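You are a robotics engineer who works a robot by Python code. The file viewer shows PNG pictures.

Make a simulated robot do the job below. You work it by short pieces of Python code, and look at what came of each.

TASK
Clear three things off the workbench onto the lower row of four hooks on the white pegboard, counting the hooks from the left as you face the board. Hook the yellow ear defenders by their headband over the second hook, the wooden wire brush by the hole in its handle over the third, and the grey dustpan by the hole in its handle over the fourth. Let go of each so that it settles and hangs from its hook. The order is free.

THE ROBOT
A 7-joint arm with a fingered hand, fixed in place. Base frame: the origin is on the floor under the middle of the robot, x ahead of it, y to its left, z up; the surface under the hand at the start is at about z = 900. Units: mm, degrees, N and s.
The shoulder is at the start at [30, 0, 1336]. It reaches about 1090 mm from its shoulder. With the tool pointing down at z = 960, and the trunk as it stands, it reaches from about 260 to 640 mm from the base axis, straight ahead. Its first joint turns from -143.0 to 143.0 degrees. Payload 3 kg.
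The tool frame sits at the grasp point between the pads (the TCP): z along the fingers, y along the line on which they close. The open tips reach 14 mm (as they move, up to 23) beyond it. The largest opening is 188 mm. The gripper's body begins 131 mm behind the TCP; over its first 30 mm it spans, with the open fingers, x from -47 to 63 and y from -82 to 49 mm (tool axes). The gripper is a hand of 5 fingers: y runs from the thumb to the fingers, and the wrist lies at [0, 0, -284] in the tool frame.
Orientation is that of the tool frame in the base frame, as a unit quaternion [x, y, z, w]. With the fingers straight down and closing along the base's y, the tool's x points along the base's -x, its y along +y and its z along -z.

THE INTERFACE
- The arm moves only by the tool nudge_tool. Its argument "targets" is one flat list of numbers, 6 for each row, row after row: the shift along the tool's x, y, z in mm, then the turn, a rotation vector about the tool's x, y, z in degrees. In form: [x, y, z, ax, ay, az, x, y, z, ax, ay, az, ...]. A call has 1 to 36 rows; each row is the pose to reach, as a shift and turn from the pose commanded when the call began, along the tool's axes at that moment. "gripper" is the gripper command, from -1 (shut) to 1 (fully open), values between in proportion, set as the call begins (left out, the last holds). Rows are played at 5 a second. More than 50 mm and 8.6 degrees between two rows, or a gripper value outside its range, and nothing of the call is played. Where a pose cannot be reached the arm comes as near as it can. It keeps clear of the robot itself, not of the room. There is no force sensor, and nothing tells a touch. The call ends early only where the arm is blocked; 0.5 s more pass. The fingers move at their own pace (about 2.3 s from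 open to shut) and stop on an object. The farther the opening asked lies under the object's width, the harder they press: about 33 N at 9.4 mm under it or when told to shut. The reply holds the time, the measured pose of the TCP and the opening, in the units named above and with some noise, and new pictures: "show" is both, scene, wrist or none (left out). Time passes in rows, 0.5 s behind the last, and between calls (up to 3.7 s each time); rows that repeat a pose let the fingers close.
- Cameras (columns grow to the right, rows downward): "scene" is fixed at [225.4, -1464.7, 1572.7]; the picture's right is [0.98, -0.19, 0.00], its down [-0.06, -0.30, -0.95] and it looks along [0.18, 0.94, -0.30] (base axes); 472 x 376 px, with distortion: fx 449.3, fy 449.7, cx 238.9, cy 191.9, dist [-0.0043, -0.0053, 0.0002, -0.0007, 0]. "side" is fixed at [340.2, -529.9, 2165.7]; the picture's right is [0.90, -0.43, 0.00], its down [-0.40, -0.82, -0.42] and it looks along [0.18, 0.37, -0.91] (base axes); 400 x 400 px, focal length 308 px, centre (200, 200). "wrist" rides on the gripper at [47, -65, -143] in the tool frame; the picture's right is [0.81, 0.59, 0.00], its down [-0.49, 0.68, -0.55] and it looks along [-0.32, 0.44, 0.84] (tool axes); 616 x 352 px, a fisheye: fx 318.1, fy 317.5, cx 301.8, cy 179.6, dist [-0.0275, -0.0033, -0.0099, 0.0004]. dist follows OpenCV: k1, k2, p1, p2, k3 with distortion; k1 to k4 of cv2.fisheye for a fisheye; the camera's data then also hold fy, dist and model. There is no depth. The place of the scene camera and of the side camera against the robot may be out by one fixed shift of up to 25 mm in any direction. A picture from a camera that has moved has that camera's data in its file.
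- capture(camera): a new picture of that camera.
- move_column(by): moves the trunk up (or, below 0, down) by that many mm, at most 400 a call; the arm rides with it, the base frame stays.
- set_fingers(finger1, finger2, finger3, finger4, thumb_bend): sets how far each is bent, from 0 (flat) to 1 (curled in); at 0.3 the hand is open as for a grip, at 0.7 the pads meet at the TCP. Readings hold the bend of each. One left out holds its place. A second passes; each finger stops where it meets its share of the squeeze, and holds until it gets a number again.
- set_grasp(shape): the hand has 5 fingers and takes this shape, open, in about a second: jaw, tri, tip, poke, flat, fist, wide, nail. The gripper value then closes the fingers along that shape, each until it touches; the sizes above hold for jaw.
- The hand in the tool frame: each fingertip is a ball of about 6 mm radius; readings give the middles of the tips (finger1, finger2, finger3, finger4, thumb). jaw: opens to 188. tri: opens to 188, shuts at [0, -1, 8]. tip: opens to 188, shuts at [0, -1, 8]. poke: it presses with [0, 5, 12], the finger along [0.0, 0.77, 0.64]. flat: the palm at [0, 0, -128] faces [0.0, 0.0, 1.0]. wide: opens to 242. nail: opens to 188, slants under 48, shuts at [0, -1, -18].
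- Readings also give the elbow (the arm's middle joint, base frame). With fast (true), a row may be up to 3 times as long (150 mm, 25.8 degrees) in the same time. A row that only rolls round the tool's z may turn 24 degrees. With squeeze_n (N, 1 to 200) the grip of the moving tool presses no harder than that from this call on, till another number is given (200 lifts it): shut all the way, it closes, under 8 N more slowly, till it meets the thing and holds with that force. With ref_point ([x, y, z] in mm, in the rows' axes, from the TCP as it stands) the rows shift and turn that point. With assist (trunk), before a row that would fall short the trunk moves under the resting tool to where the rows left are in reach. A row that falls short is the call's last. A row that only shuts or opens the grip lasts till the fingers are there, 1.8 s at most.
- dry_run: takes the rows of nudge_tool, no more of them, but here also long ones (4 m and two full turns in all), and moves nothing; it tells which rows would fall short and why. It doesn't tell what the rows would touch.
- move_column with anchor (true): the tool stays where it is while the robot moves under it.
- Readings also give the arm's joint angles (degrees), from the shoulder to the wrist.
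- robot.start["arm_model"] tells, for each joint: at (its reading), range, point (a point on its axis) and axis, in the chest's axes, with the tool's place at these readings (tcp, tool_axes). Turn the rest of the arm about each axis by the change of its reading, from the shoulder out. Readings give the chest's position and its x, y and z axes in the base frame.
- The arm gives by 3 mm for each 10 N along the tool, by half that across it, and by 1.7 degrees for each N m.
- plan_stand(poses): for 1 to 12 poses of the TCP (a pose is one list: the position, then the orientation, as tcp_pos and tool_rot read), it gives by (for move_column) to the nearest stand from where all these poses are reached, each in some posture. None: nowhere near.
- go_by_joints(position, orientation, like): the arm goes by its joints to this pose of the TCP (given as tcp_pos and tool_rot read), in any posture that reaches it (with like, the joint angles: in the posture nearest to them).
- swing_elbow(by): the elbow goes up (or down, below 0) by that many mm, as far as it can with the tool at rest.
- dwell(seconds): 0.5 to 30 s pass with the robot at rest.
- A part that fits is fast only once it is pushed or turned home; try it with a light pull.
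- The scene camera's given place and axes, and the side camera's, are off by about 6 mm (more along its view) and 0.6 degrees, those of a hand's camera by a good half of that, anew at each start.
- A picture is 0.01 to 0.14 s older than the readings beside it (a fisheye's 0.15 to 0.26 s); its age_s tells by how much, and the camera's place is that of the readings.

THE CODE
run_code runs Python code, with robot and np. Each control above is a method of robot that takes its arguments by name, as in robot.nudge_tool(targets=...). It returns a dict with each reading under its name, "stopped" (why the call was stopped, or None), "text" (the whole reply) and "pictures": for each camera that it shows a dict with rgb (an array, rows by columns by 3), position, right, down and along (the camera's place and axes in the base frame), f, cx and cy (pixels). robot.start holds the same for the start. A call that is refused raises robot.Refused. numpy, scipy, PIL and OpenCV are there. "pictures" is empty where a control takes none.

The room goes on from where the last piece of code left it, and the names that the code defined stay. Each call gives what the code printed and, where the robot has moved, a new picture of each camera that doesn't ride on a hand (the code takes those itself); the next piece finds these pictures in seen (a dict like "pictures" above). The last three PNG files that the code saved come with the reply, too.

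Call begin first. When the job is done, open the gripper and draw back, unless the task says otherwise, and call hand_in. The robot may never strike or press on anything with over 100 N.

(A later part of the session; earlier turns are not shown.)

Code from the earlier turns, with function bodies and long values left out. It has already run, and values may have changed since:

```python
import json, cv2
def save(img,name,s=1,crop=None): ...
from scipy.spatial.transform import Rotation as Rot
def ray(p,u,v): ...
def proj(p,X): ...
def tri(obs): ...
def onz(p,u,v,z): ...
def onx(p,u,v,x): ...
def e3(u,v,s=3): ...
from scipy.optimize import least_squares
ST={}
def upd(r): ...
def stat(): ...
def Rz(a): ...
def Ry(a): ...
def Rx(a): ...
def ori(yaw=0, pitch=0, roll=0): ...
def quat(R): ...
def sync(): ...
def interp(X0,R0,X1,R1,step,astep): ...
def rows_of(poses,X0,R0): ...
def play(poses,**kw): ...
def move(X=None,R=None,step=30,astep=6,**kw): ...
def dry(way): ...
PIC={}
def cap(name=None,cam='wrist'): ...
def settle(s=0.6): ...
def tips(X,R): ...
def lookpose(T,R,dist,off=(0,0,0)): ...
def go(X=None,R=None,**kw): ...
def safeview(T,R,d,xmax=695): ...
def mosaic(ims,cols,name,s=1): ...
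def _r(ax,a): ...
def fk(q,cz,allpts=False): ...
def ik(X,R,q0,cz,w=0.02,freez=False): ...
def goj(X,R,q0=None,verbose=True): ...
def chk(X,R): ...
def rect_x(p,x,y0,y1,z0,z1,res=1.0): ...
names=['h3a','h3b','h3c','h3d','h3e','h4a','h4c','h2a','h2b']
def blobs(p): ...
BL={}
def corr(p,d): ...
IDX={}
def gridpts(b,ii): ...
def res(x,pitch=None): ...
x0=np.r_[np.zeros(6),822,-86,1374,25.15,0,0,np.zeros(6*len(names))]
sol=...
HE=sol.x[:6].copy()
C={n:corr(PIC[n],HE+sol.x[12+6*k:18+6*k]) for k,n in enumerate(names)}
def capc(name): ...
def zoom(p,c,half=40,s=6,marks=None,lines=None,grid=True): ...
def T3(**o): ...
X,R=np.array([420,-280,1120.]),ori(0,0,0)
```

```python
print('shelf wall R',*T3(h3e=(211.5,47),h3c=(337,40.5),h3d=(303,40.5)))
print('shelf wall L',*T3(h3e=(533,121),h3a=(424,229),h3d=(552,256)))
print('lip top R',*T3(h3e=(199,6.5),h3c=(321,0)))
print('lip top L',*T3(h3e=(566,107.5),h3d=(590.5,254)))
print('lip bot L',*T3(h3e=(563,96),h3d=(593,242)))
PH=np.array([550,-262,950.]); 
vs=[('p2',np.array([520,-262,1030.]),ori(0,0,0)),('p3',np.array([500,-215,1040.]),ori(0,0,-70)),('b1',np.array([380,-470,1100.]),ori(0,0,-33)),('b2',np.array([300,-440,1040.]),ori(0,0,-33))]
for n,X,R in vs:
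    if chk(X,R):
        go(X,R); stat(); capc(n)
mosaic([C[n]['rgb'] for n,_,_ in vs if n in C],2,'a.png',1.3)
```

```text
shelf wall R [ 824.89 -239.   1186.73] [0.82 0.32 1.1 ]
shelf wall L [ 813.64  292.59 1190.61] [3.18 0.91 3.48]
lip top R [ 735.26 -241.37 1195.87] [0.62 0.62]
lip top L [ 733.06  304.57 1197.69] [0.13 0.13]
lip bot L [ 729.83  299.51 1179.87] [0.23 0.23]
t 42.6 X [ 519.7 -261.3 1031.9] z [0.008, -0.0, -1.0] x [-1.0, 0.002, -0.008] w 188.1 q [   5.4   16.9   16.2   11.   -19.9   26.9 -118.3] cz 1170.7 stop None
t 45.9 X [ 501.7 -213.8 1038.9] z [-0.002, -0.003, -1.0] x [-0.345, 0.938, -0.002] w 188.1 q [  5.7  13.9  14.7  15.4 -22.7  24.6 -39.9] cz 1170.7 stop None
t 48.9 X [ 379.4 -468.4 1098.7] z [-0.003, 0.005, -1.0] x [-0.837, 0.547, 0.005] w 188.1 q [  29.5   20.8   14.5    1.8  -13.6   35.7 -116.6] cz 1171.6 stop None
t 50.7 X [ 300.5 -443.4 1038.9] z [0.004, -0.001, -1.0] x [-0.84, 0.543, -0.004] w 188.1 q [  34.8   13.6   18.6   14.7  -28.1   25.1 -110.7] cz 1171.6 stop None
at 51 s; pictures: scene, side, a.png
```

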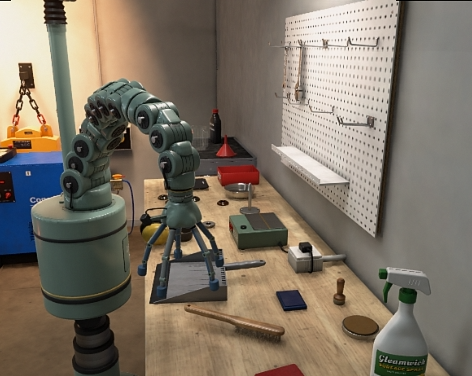

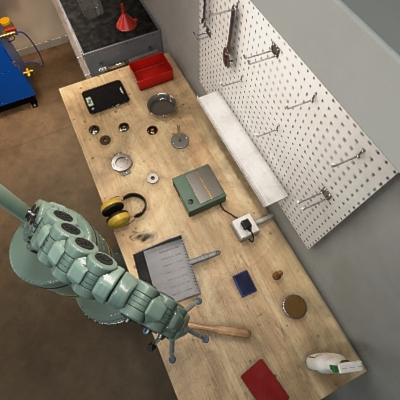

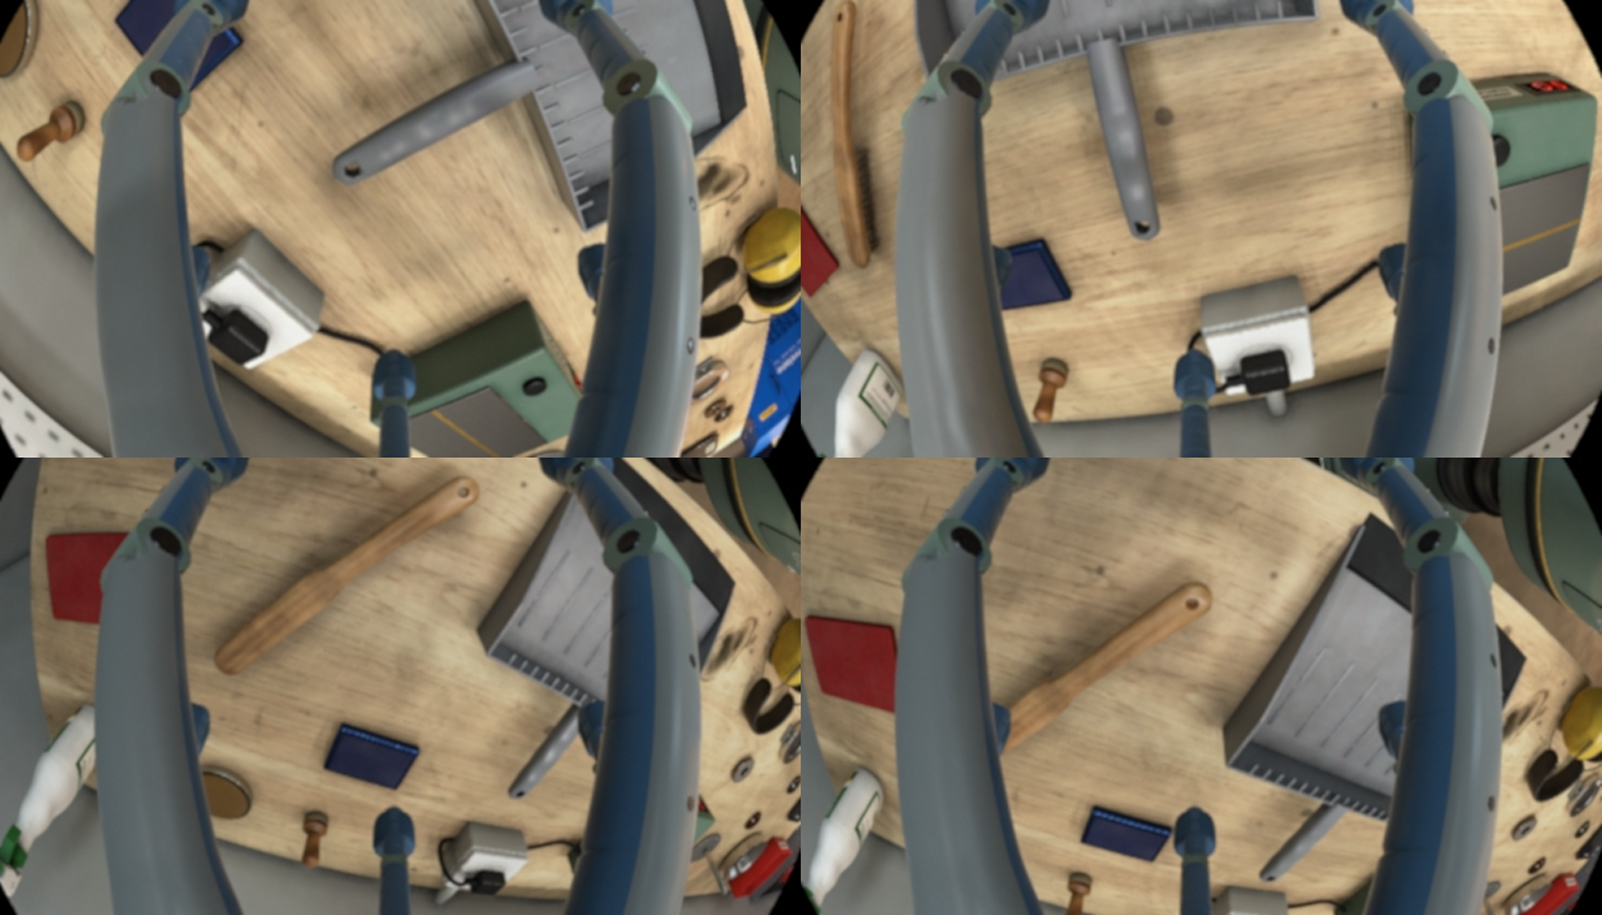

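```python
vs=[('b3',np.array([330,-455,1030.]),ori(0,0,57)),('b4',np.array([420,-520,1060.]),ori(0,0,100)),('b5',np.array([350,-470,1030.]),ori(0,0,147))]
for n,X,R in vs:
    if chk(X,R):
        go(X,R); stat(); capc(n)
mosaic([C[n]['rgb'] for n,_,_ in vs if n in C],2,'a.png',1.3)
BH=np.array([312,-440,935.])
mosaic([zoom(C[n],proj(C[n],BH)[0],30,8) for n in ['b1','b2','b3','b4','b5'] if n in C],3,'b.png')
mosaic([zoom(C[n],proj(C[n],PH)[0],30,8) for n in ['p1','p2','p3','b1','b2'] if n in C],3,'c.png')
```

```text
DRY: would fall short: row 1 (row 1: joint 3, 7 at its end (1 is at the shoulder); short by 5.0 mm and 13.0 degrees; another posture of the arm reaches the last pose; with assist the robot looks for a place from which the rows are in reach)
fingertips at the last pose, as now bent (base frame): [[304.0, -550.0, 1023.0], [230.0, -459.0, 1023.0], [294.0, -360.0, 1023.0], [408.0, -391.0, 1023.0], [414.0, 
DRY: would fall short: row 1 (row 1: joint 6, 7 at its end (1 is at the shoulder); short by 63.0 mm and 59.0 degrees; the last pose is in reach with the trunk moved by 100.0 mm; with assist the robot looks for a place from which the rows are in reach)
fingertips at the last pose, as now bent (base frame): [[467.0, -607.0, 1053.0], [351.0, -591.0, 1053.0], [330.0, -475.0, 1053.0], [434.0, -420.0, 1053.0
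DRY: would fall short: row 1 (row 1: joint 3, 7 at its end (1 is at the shoulder); short by 31.0 mm and 103.0 degrees; another posture of the arm reaches the last pose; with assist the robot looks for a place from which the rows are in reach)
fingertips at the last pose, as now bent (base frame): [[447.0, -495.0, 1022.0], [355.0, -569.0, 1023.0], [257.0, -504.0, 1023.0], [287.0, -391.0, 1023.0], [405.0
Traceback (most recent call last):
  File "code17", line 6, in <module>
    mosaic([C[n]['rgb'] for n,_,_ in vs if n in C],2,'a.png',1.3)
    ~~~~~~^^^^^^^^^^^^^^^^^^^^^^^^^^^^^^^^^^^^^^^^^^^^^^^^^^^^^^^
  File "code8", line 14, in mosaic
    save(np.vstack(rows),name,s)
         ~~~~~~~~~^^^^^^
ValueError: need at least one array to concatenate
at 51 s; pictures: scene, side
```

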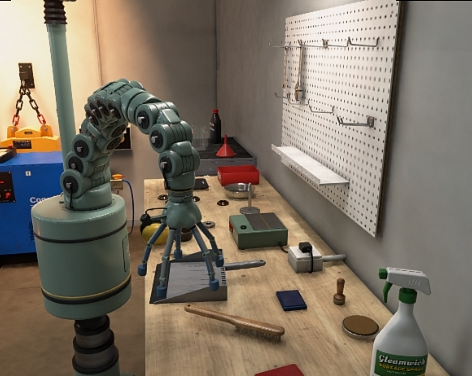

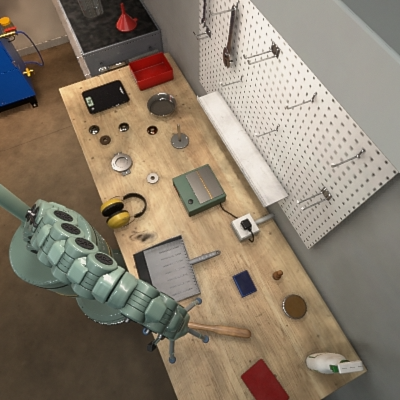

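```python
vs=[('b3',np.array([350,-465,1030.]),ori(0,0,-100)),('b4',np.array([400,-500,1050.]),ori(0,0,-160)),('b5',np.array([350,-470,1030.]),ori(0,0,147))]
for n,X,R in vs:
    if chk(X,R):
        go(X,R); stat(); capc(n)
mosaic([C[n]['rgb'] for n,_,_ in vs if n in C],2,'a.png',1.3)
BH=np.array([312,-440,935.])
mosaic([zoom(C[n],proj(C[n],BH)[0],30,8) for n in ['b1','b2','b3','b4','b5'] if n in C],3,'b.png')
mosaic([zoom(C[n],proj(C[n],PH)[0],30,8) for n in ['p1','p2','p3','b1','b2'] if n in C],3,'c.png')
```

```text
t 54.1 X [ 350.1 -463.9 1029.7] z [-0.007, -0.001, -1.0] x [0.17, 0.985, -0.002] w 188.1 q [ 26.3  18.2  19.7   8.3 -21.8  28.7 -48.8] cz 1171.6 stop None
t 57.4 X [ 398.8 -498.6 1050.8] z [0.005, -0.003, -1.0] x [0.941, 0.339, 0.003] w 188.1 q [42.5 23.9  7.1  0.5 -4.4 35.1 13. ] cz 1169.3 stop None
t 60.1 X [ 349.4 -470.6 1029.6] z [-0.002, 0.001, -1.0] x [0.839, -0.545, -0.002] w 188.1 q [ 33.7  18.4  15.2   9.  -16.9  28.4  65.1] cz 1169.3 stop None
at 60 s; pictures: scene, side, a.png, b.png, c.png
```

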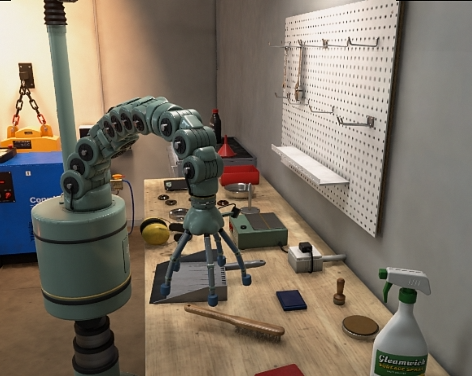

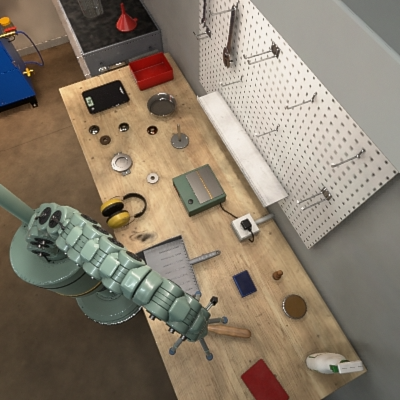

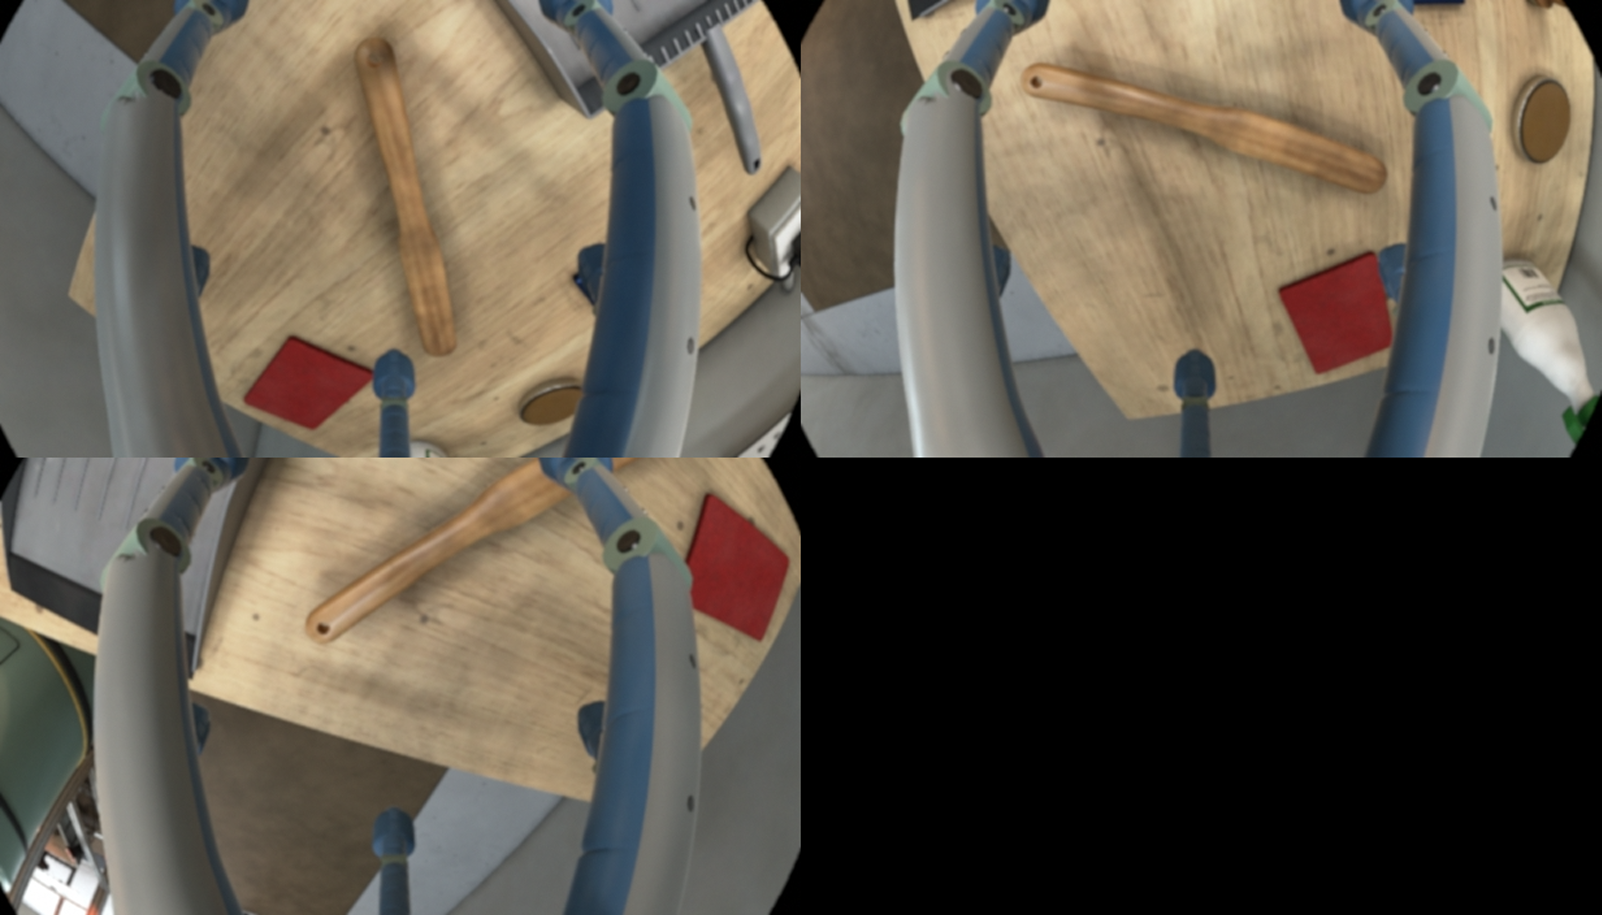

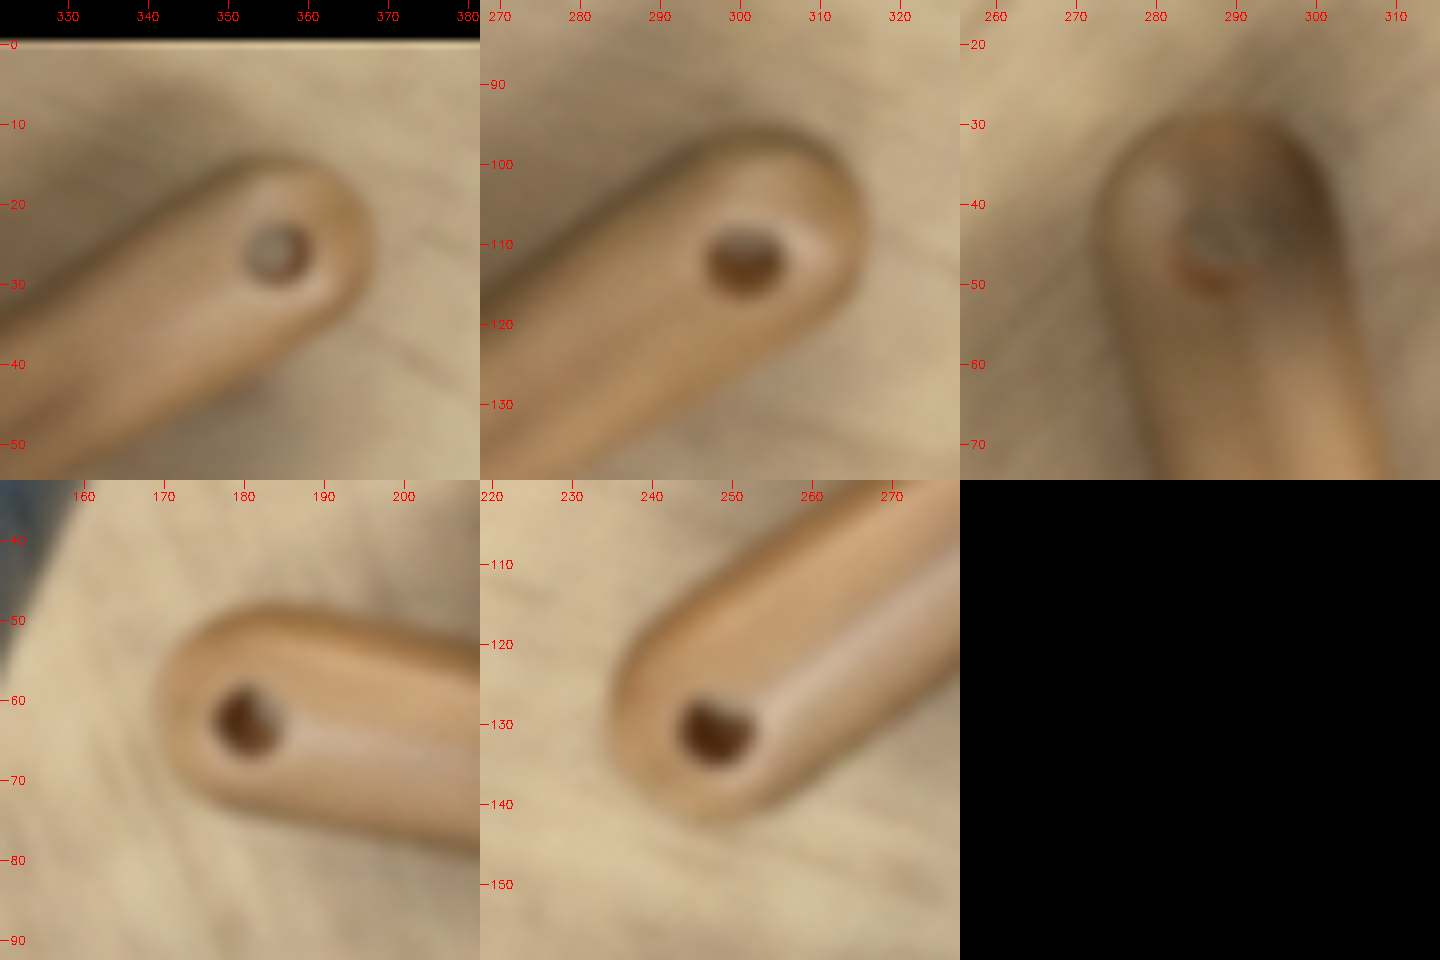

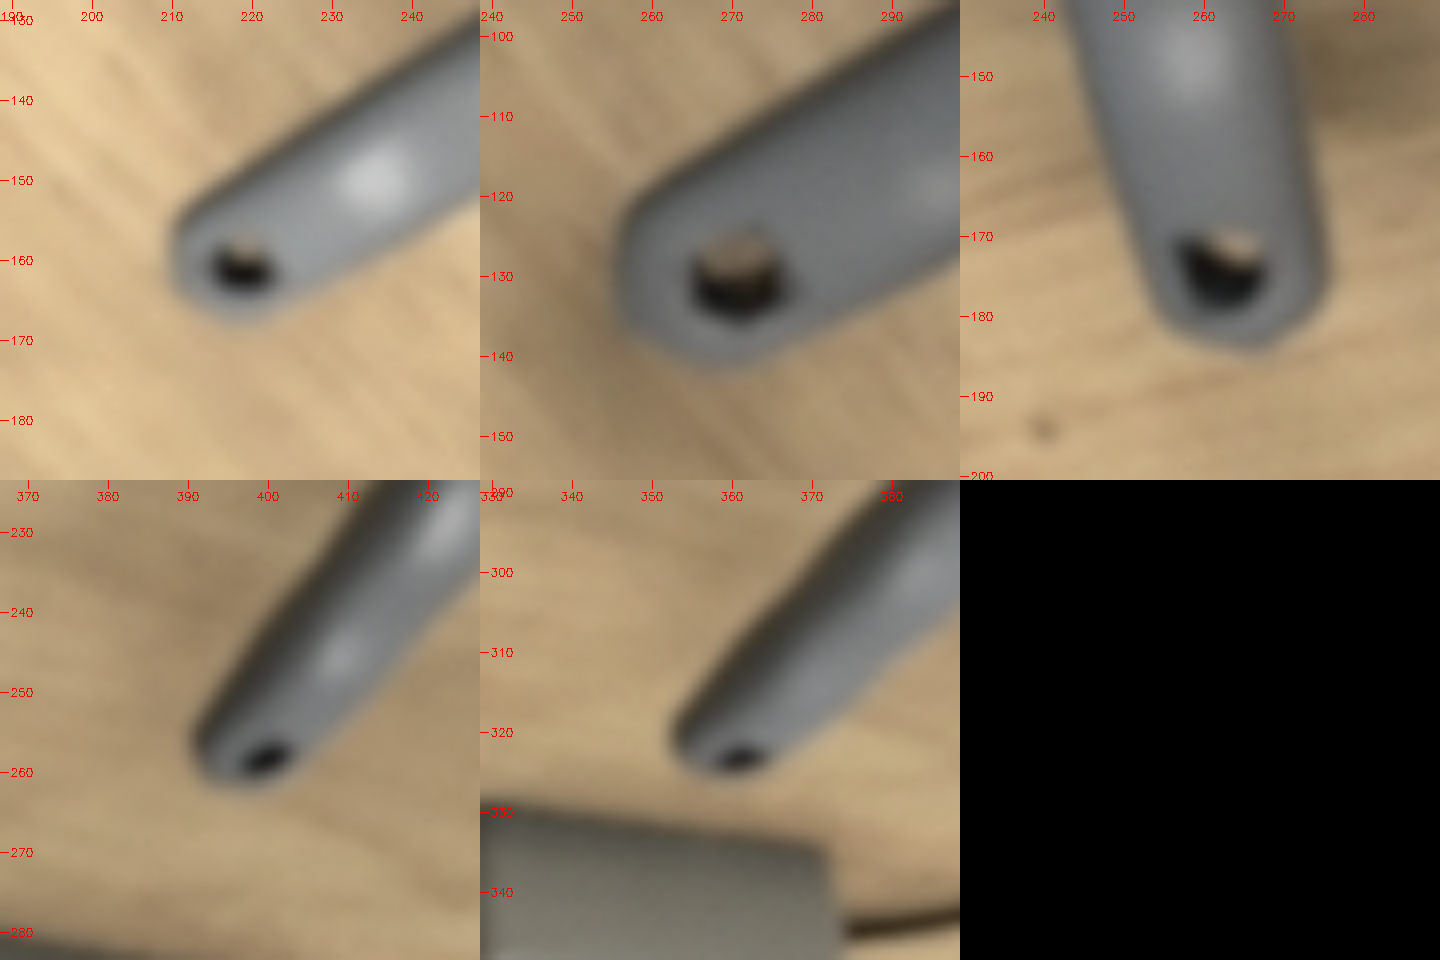

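```python
bh,e=T3(b1=(356.2,26.2),b2=(300.7,112),b3=(287.5,46),b4=(180.7,62.5),b5=(248,130.7)); print('brush hole top',bh,e,[np.linalg.norm(bh-C[n]['position']) for n in ('b2','b5')])
ph,e=T3(p1=(219,160),p2=(270.8,130),p3=(262.2,174),b1=(399.7,258.3),b2=(361,323.2)); print('pan hole top',ph,e,np.linalg.norm(ph-C['p2']['position']))
def rect(p,O,ex,ey,w,h,res=0.5):
    # image with O at the centre, ex to the right, ey up
    a=np.arange(-w/2,w/2,res);b=np.arange(h/2,-h/2,-res);A,B=np.meshgrid(a,b)
    P=np.array(O)+A.reshape(-1,1)*np.array(ex)+B.reshape(-1,1)*np.array(ey)
    uv=proj(p,P).reshape(*A.shape,2).astype(np.float32)
    im=cv2.remap(p['rgb'],uv[...,0],uv[...,1],cv2.INTER_CUBIC)
    for t in np.arange(-(w//20)*10,w/2,10):
        x=int((t+w/2)/res); cv2.line(im,(x,0),(x,5),(255,0,0),1)
        if t%20==0: cv2.putText(im,str(int(t)),(x-10,16),0,.35,(255,0,0),1)
    for t in np.arange(-(h//20)*10,h/2,10):
        y=int((h/2-t)/res); cv2.line(im,(0,y),(5,y),(255,0,0),1); cv2.putText(im,str(int(t)),(7,y+4),0,.35,(255,0,0),1)
    return im
a=np.radians(-33); bu=np.array([np.cos(a),np.sin(a),0]); bv=np.array([-np.sin(a),np.cos(a),0]); EZ=np.array([0,0,1.])
mosaic([rect(C[n],bh+bu*120-EZ*8,bu,bv,320,70,0.25) for n in ['b1','b3','b4','b5']]+[rect(C['p3'],bh+bu*120-EZ*15,bu,EZ,320,70,0.25)],1,'a.png')
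a=np.radians(-6); pu=np.array([np.cos(a),np.sin(a),0]); pv=np.array([-np.sin(a),np.cos(a),0])
mosaic([rect(C[n],ph-pu*60-EZ*8,pu,pv,180,60,0.2) for n in ['p1','p2','p3']]+[rect(C[n],ph-pu*60-EZ*15,pu,EZ,180,60,0.2) for n in ['b1','b2','b3']],2,'b.png')
```

```text
brush hole top [ 312.54 -438.72  937.54] [2.22 0.9  0.59 1.87 1.05] [np.float64(257.98474466919083), np.float64(258.26681389161547)]
pan hole top [ 548.68 -260.34  957.  ] [1.87 0.52 1.3  1.02 0.4 ] 236.94638913746422
at 60 s; pictures: a.png, b.png
```

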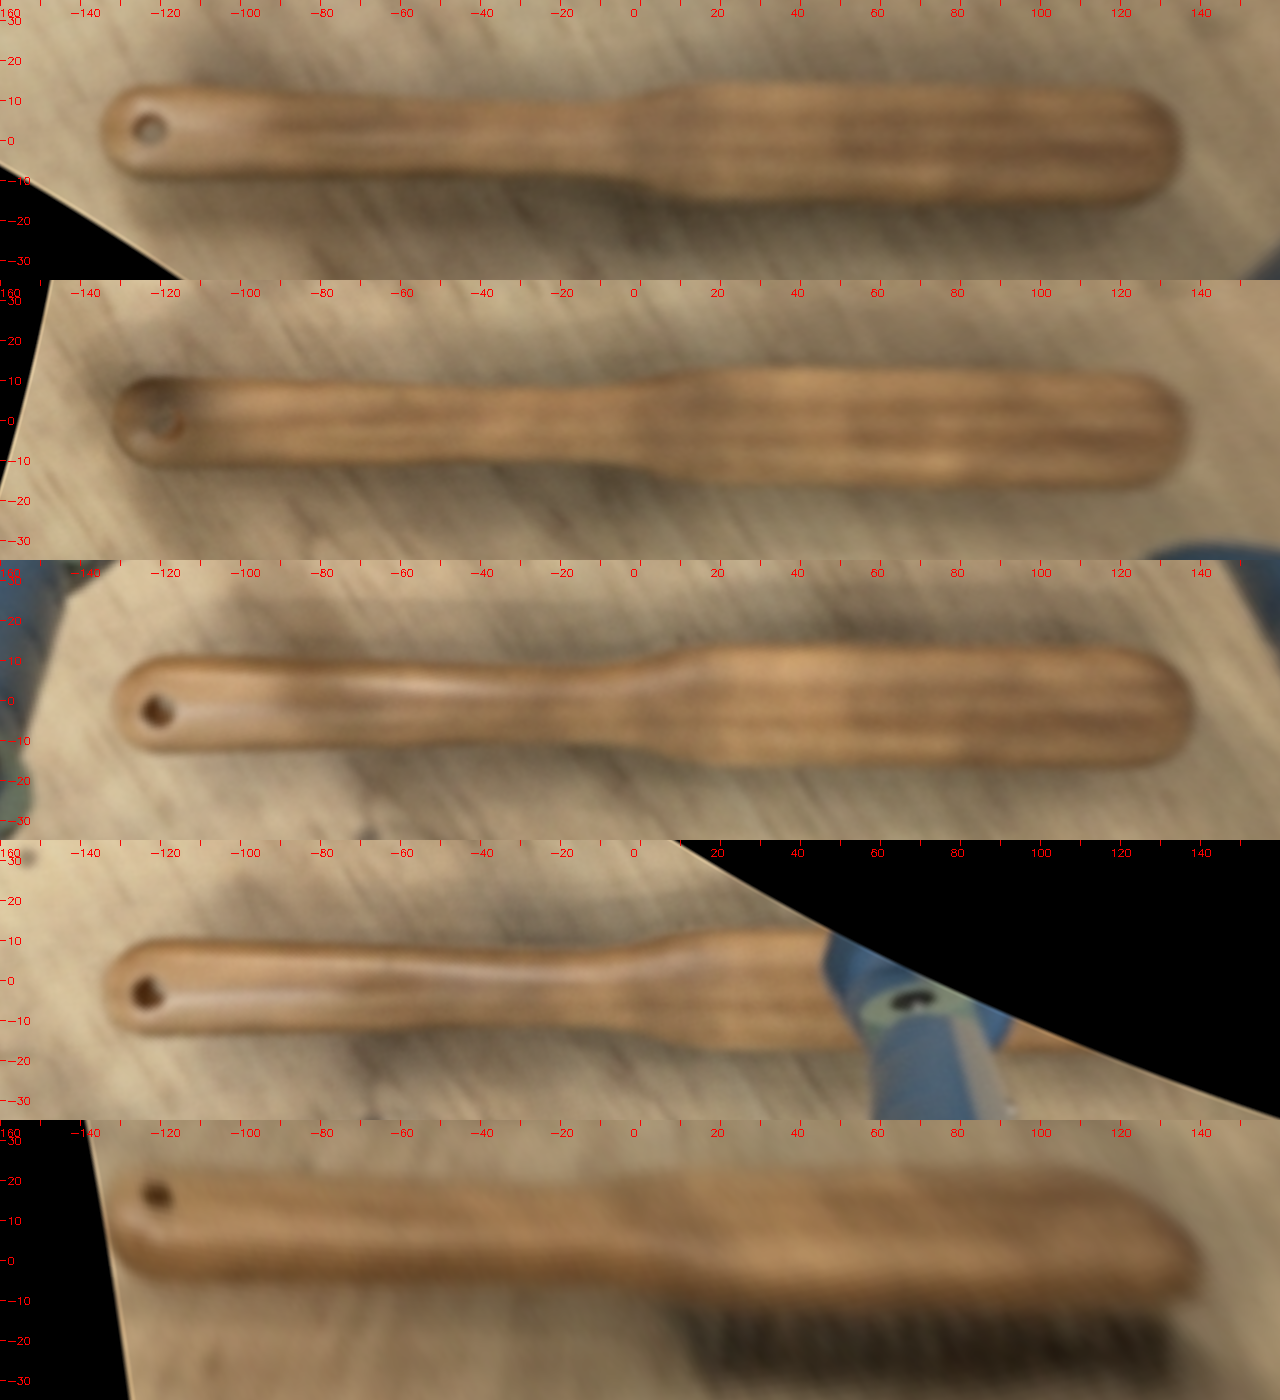

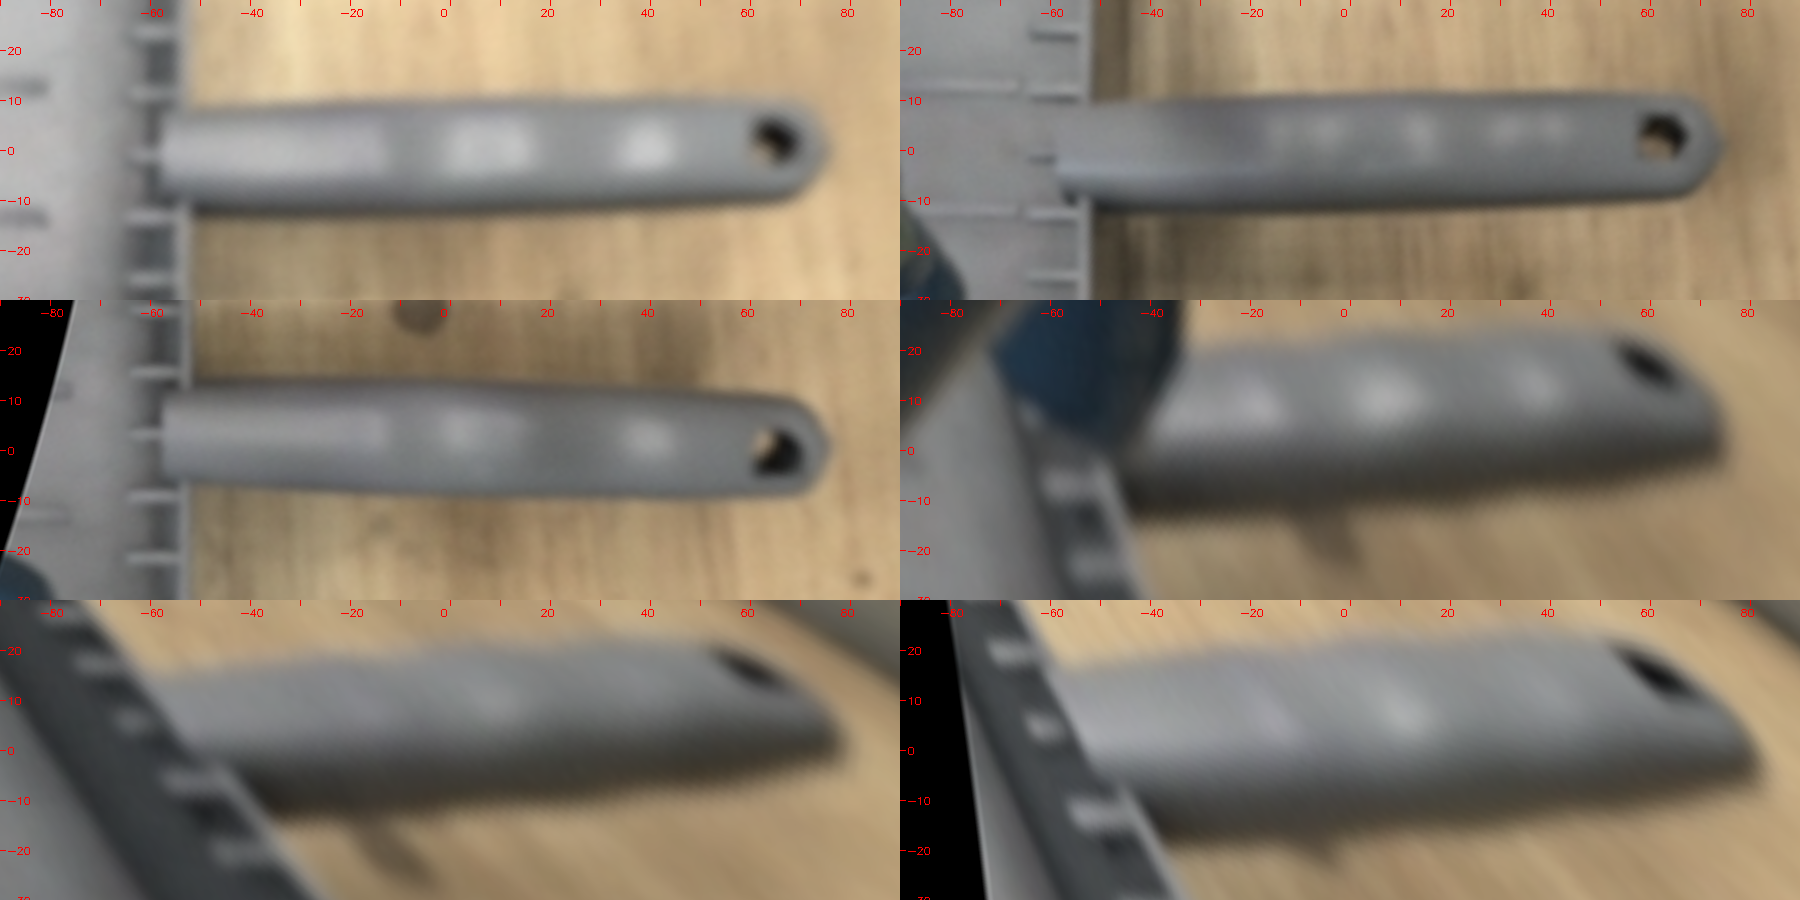

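```python
def grip(g,n=1,**kw):
    r=upd(robot.nudge_tool(targets=[0.]*6*n,gripper=g,**kw)); return r
go([380,-480,1080],ori(0,0,147))
ims=[];ims2=[]
for g in (0.3,-0.2,-0.5,-0.75,-1):
    r=grip(g); settle(); r=ST['r']; print(g,r['width'],r['bend'],r['fingertips'])
    ims.append(cap()['rgb']); p=cap(cam='scene'); ims2.append(zoom(p,proj(p,ST['X']+[-13,-8,50])[0],45,5,grid=False))
mosaic(ims,2,'a.png',1.2); mosaic(ims2,3,'b.png')
```

```text
0.3 120.9 [0.44, 0.44, 0.44, 0.44, 0.45] [[63.1, -21.6, 8.1], [39.8, 54.4, 7.9], [-38.8, 53.8, 7.9], [-63.7, -20.5, 7.7], [-0.3, -68.7, 8.2]]
-0.2 75.2 [0.54, 0.54, 0.54, 0.54, 0.54] [[41.4, -12.7, 7.0], [25.6, 35.5, 7.3], [-25.5, 35.1, 7.0], [-42.0, -15.0, 7.1], [0.2, -44.0, 7.8]]
-0.5 46.4 [0.6, 0.6, 0.6, 0.6, 0.6] [[27.9, -9.0, 7.6], [17.0, 23.8, 7.9], [-17.6, 23.0, 7.3], [-26.6, -8.5, 7.5], [0.2, -28.4, 8.0]]
-0.75 24.1 [0.65, 0.65, 0.65, 0.65, 0.65] [[16.9, -6.0, 7.2], [9.7, 14.1, 6.9], [-9.8, 14.6, 7.1], [-16.8, -5.0, 7.3], [0.9, -17.6, 8.1]]
-1 0.0 [0.7, 0.71, 0.7, 0.7, 0.7] [[6.0, -2.0, 7.6], [2.9, 4.0, 6.9], [-2.9, 3.5, 8.4], [-4.8, -1.7, 7.8], [-0.4, -2.8, 7.0]]
at 72 s; pictures: scene, side, a.png, b.png
```

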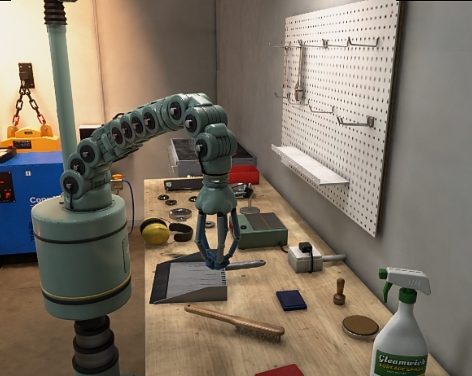

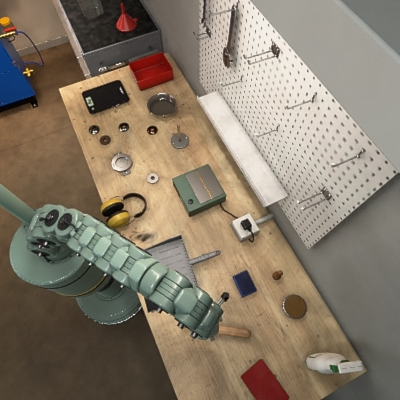

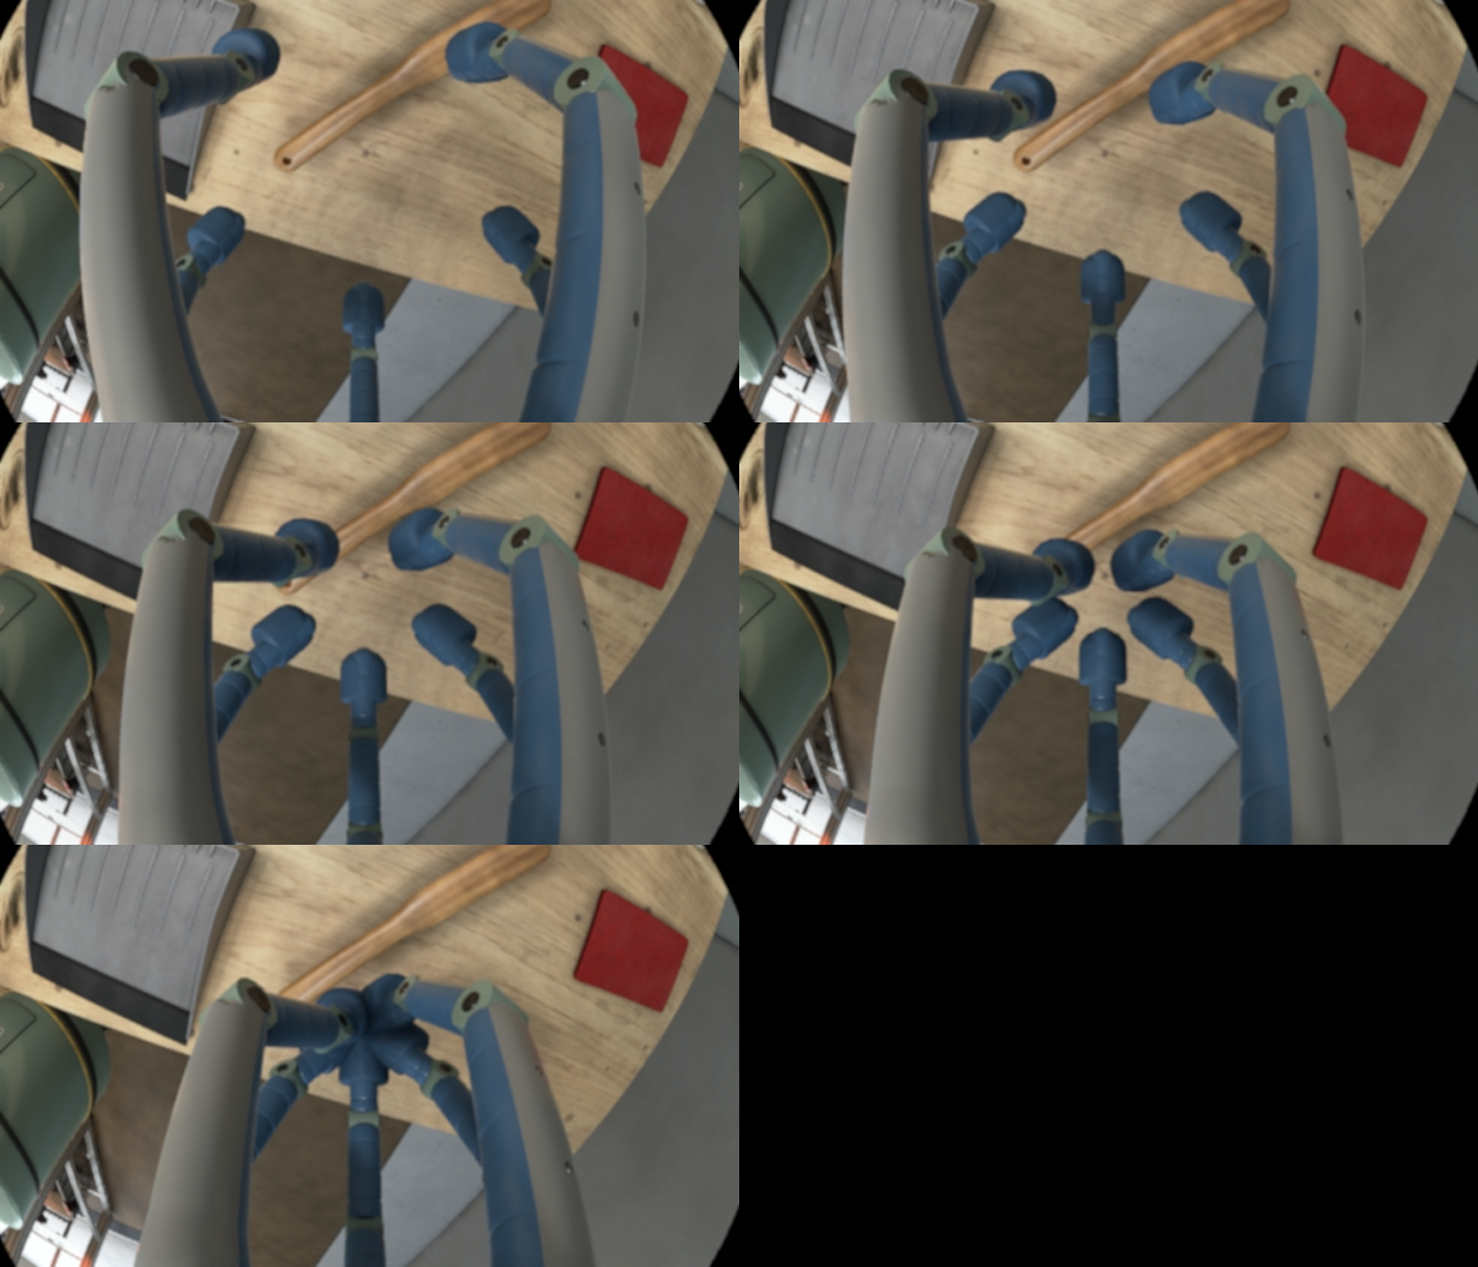

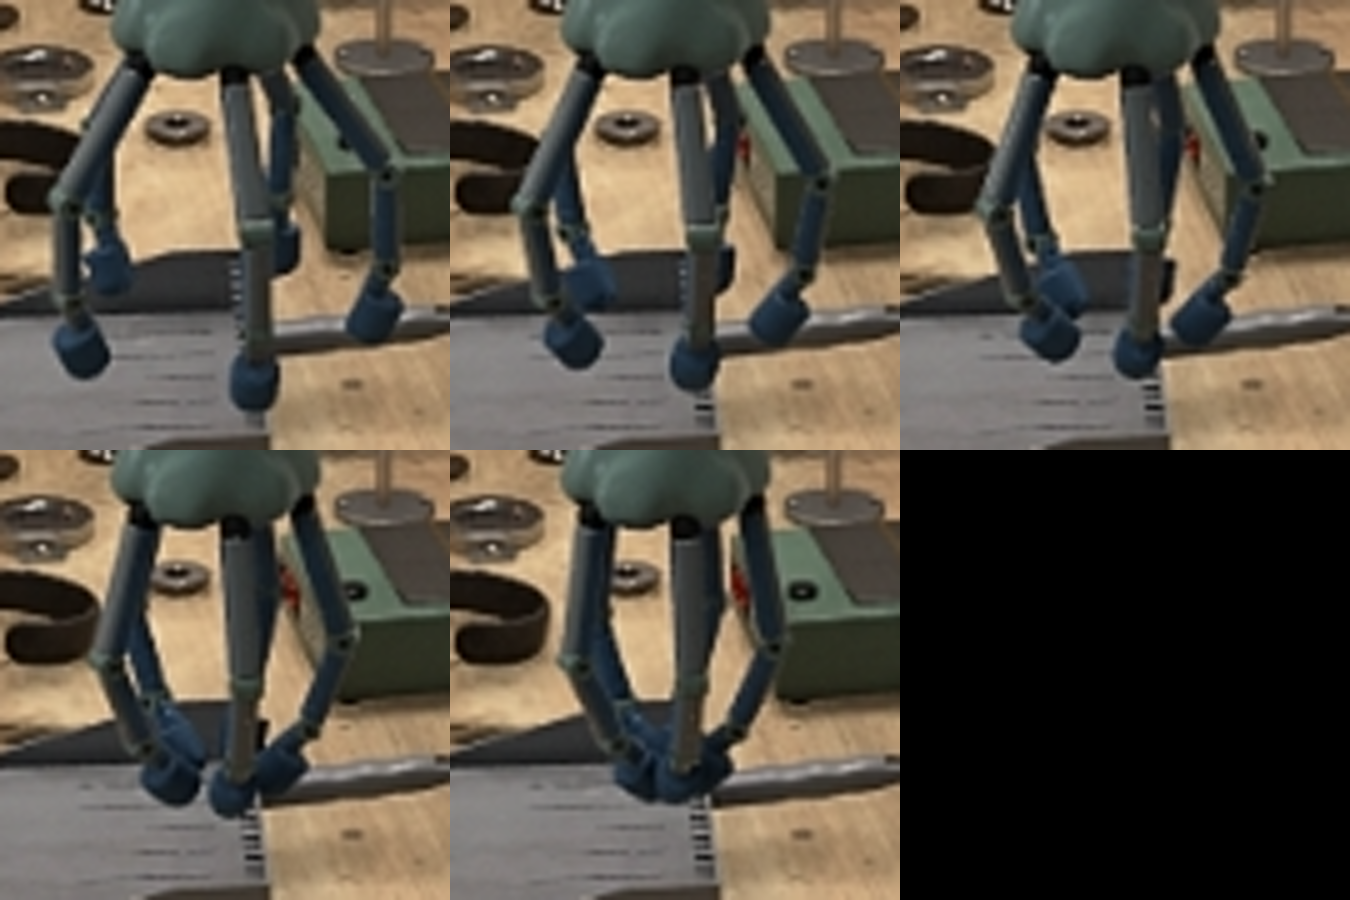

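```python
def rect_z(p,z,x0,x1,y0,y1,res=1.0):
    xs=np.arange(x0,x1,res);ys=np.arange(y1,y0,-res)
    X,Y=np.meshgrid(xs,ys);uv=proj(p,np.stack([X.ravel(),Y.ravel(),np.full(X.size,z)],1)).reshape(*X.shape,2).astype(np.float32)
    im=cv2.remap(p['rgb'],uv[...,0],uv[...,1],cv2.INTER_CUBIC)
    m=(uv[...,0]>170)&(uv[...,0]<440)&(uv[...,1]>8)&(uv[...,1]<345)&~((abs(uv[...,0]-303)<25)&(uv[...,1]>260))
    return im,m
bn=['p1','p2','p3','b1','b2','b3','b4','b5']
RZ={n:rect_z(C[n],900,200,700,-750,-100) for n in bn}
def hp(im):
    g=im.astype(np.float32).mean(2); return cv2.GaussianBlur(g,(0,0),1.0)/cv2.GaussianBlur(g,(0,0),7)-1
HP={n:hp(RZ[n][0]) for n in bn}
def wood(im):
    f=cv2.GaussianBlur(im.astype(np.float32),(0,0),2); return (f[...,0]>f[...,2]*1.15)&(f[...,0]<f[...,2]*1.75)&(f[...,0]>100)
MK={n:RZ[n][1]&wood(RZ[n][0]) for n in bn}
M=[];h=20
for i,a in enumerate(bn):
  for b in bn[i+1:]:
    for v in range(30,620,25):
      for u in range(30,470,25):
        if MK[a][v-h:v+h,u-h:u+h].mean()<.995 or MK[b][v-h-6:v+h+6,u-h-6:u+h+6].mean()<.98: continue
        P=np.array([200+u,-100-v,900.])
        d=P-bh; 
        if abs(d@bv)<55 and -45<d@bu<300: continue
        cc=cv2.matchTemplate(HP[b][v-h-8:v+h+8,u-h-8:u+h+8],HP[a][v-h:v+h,u-h:u+h],cv2.TM_CCOEFF_NORMED)
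        j,k=np.unravel_index(cc.argmax(),cc.shape)
        if cc.max()<.75 or min(j,k)<1 or max(j,k)>15: continue
        g=np.array([cc[j,k+1]-cc[j,k-1],cc[j+1,k]-cc[j-1,k]])/2
        Hh=np.array([[cc[j,k+1]+cc[j,k-1]-2*cc[j,k],(cc[j+1,k+1]+cc[j-1,k-1]-cc[j+1,k-1]-cc[j-1,k+1])/4],[0,cc[j+1,k]+cc[j-1,k]-2*cc[j,k]]]);Hh[1,0]=Hh[0,1]
        if np.linalg.eigvalsh(-Hh).min()<0.02: continue
        dd=np.array([k-8,j-8])-np.linalg.solve(Hh,g)
        M.append((a,b,proj(C[a],P)[0],proj(C[b],P+[dd[0],-dd[1],0])[0]))
print(len(M))
def camrays(p,uv):
    A=np.stack([p['right'],p['down'],p['along']],1); return np.array([np.linalg.solve(A,ray(p,u,v)[1]) for u,v in uv])
MG={}
for a,b,ua,ub in M: MG.setdefault((a,b),[]).append(np.r_[ua,ub])
MG={k:(camrays(PIC[k[0]],np.array(v)[:,:2]),camrays(PIC[k[1]],np.array(v)[:,2:])) for k,v in MG.items()}
print({k:len(v[0]) for k,v in MG.items()})
def hit(p,c,z):
    d=c@np.stack([p['right'],p['down'],p['along']]); return p['position']+d*((z-p['position'][2])/d[:,2])[:,None]
n0=len(sol.x)
def res2(x):
    out=[res(x[:n0],25.4)]; z=x[n0]; E=x[n0+1:].reshape(-1,6)
    cs={n:corr(PIC[n],x[:6]+E[k]) for k,n in enumerate(bn)}
    out.append((E/np.array([.6,.6,.6,.12,.12,.12])).ravel())
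    for (a,b),(ca,cb) in MG.items(): out.append(((hit(cs[a],ca,z)-hit(cs[b],cb,z))[:,:2]/0.5).ravel())
    return np.concatenate(out)
s2=least_squares(res2,np.r_[sol.x,900,np.zeros(6*len(bn))],loss='soft_l1')
print(s2.x[:6],s2.x[6:12],s2.x[n0]); print(s2.x[12:n0].reshape(-1,6)); print(s2.x[n0+1:].reshape(-1,6))
r=upd(robot.set_grasp(shape='tri')); print(r['fingertips'],r['bend'])
r=grip(-0.72); settle(); print(ST['r']['fingertips'],ST['r']['bend'],ST['r']['width'])
p=capc('t'); 
im=p['rgb'].copy()
for x in (-110,-90,-70,-50,50,70,90,110,130):
    u,v=proj(p,ST['X']+ST['R']@[x,0,2])[0]; cv2.circle(im,(int(u),int(v)),2,(255,0,0),-1)
save(im,'a.png',2)
```

```text
code21:11: RuntimeWarning: invalid value encountered in divide
  g=im.astype(np.float32).mean(2); return cv2.GaussianBlur(g,(0,0),1.0)/cv2.GaussianBlur(g,(0,0),7)-1
177
{('p1', 'p2'): 13, ('p1', 'p3'): 11, ('p1', 'b1'): 17, ('p1', 'b2'): 3, ('p2', 'p3'): 16, ('p2', 'b1'): 6, ('p3', 'b1'): 6, ('b1', 'b2'): 21, ('b1', 'b3'): 16, ('b1', 'b4'): 3, ('b1', 'b5'): 1, ('b2', 'b3'): 16, ('b2', 'b4'): 4, ('b2', 'b5'): 7, ('b3', 'b4'): 10, ('b3', 'b5'): 7, ('b4', 'b5'): 20}
[-0.38 -1.27  2.8  -0.12  0.11  0.17] [ 827.78  -84.66 1371.24   22.94   -0.63   -0.46] 899.3111647409546
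[[-0.23 -0.26  0.43  0.17 -0.08 -0.03]
 [ 0.26  0.22 -0.32 -0.04  0.03  0.02]
 [ 0.62 -0.14  0.36 -0.03  0.08 -0.01]
 [ 0.03  0.05 -0.06  0.12  0.04  0.04]
 [ 1.36 -0.15  0.55  0.17 -0.03  0.04]
 [-0.79 -0.08  0.8   0.01  0.01  0.04]
 [-0.01  0.47 -0.07 -0.1   0.05 -0.08]
 [-0.09  0.16 -0.82 -0.03 -0.12  0.07]
 [ 0.06  0.   -0.68 -0.05 -0.02 -0.06]]
[[ 0.21  0.32 -0.32 -0.04  0.14 -0.02]
 [ 0.05 -0.03  0.33 -0.03  0.    0.07]
 [-0.47  0.05  0.42 -0.07 -0.02  0.05]
 [-0.76 -0.67 -0.08 -0.04 -0.02 -0.13]
 [ 0.    0.12  0.24  0.06 -0.04 -0.05]
 [ 0.35 -0.03 -0.22 -0.01  0.09  0.02]
 [-0.46 -0.1  -0.63  0.01 -0.07 -0.05]
 [ 0.15 -0.08  0.    0.03 -0.01  0.07]]
[[126.9, -40.7, -9.7], [54.5, 73.6, 10.9], [-52.9, 72.8, 11.0], [-128.7, -42.1, -10.5], [-0.2, -94.5, 9.7]] [0.07, 0.33, 0.34, 0.05, 0.34]
[[136.1, -43.9, -16.4], [10.8, 15.5, 6.5], [-10.7, 15.3, 7.3], [-136.0, -44.2, -16.0], [0.0, -19.8, 8.0]] [0.0, 0.65, 0.65, 0.0, 0.64] 27.0
at 77 s; pictures: scene, side, a.png
```

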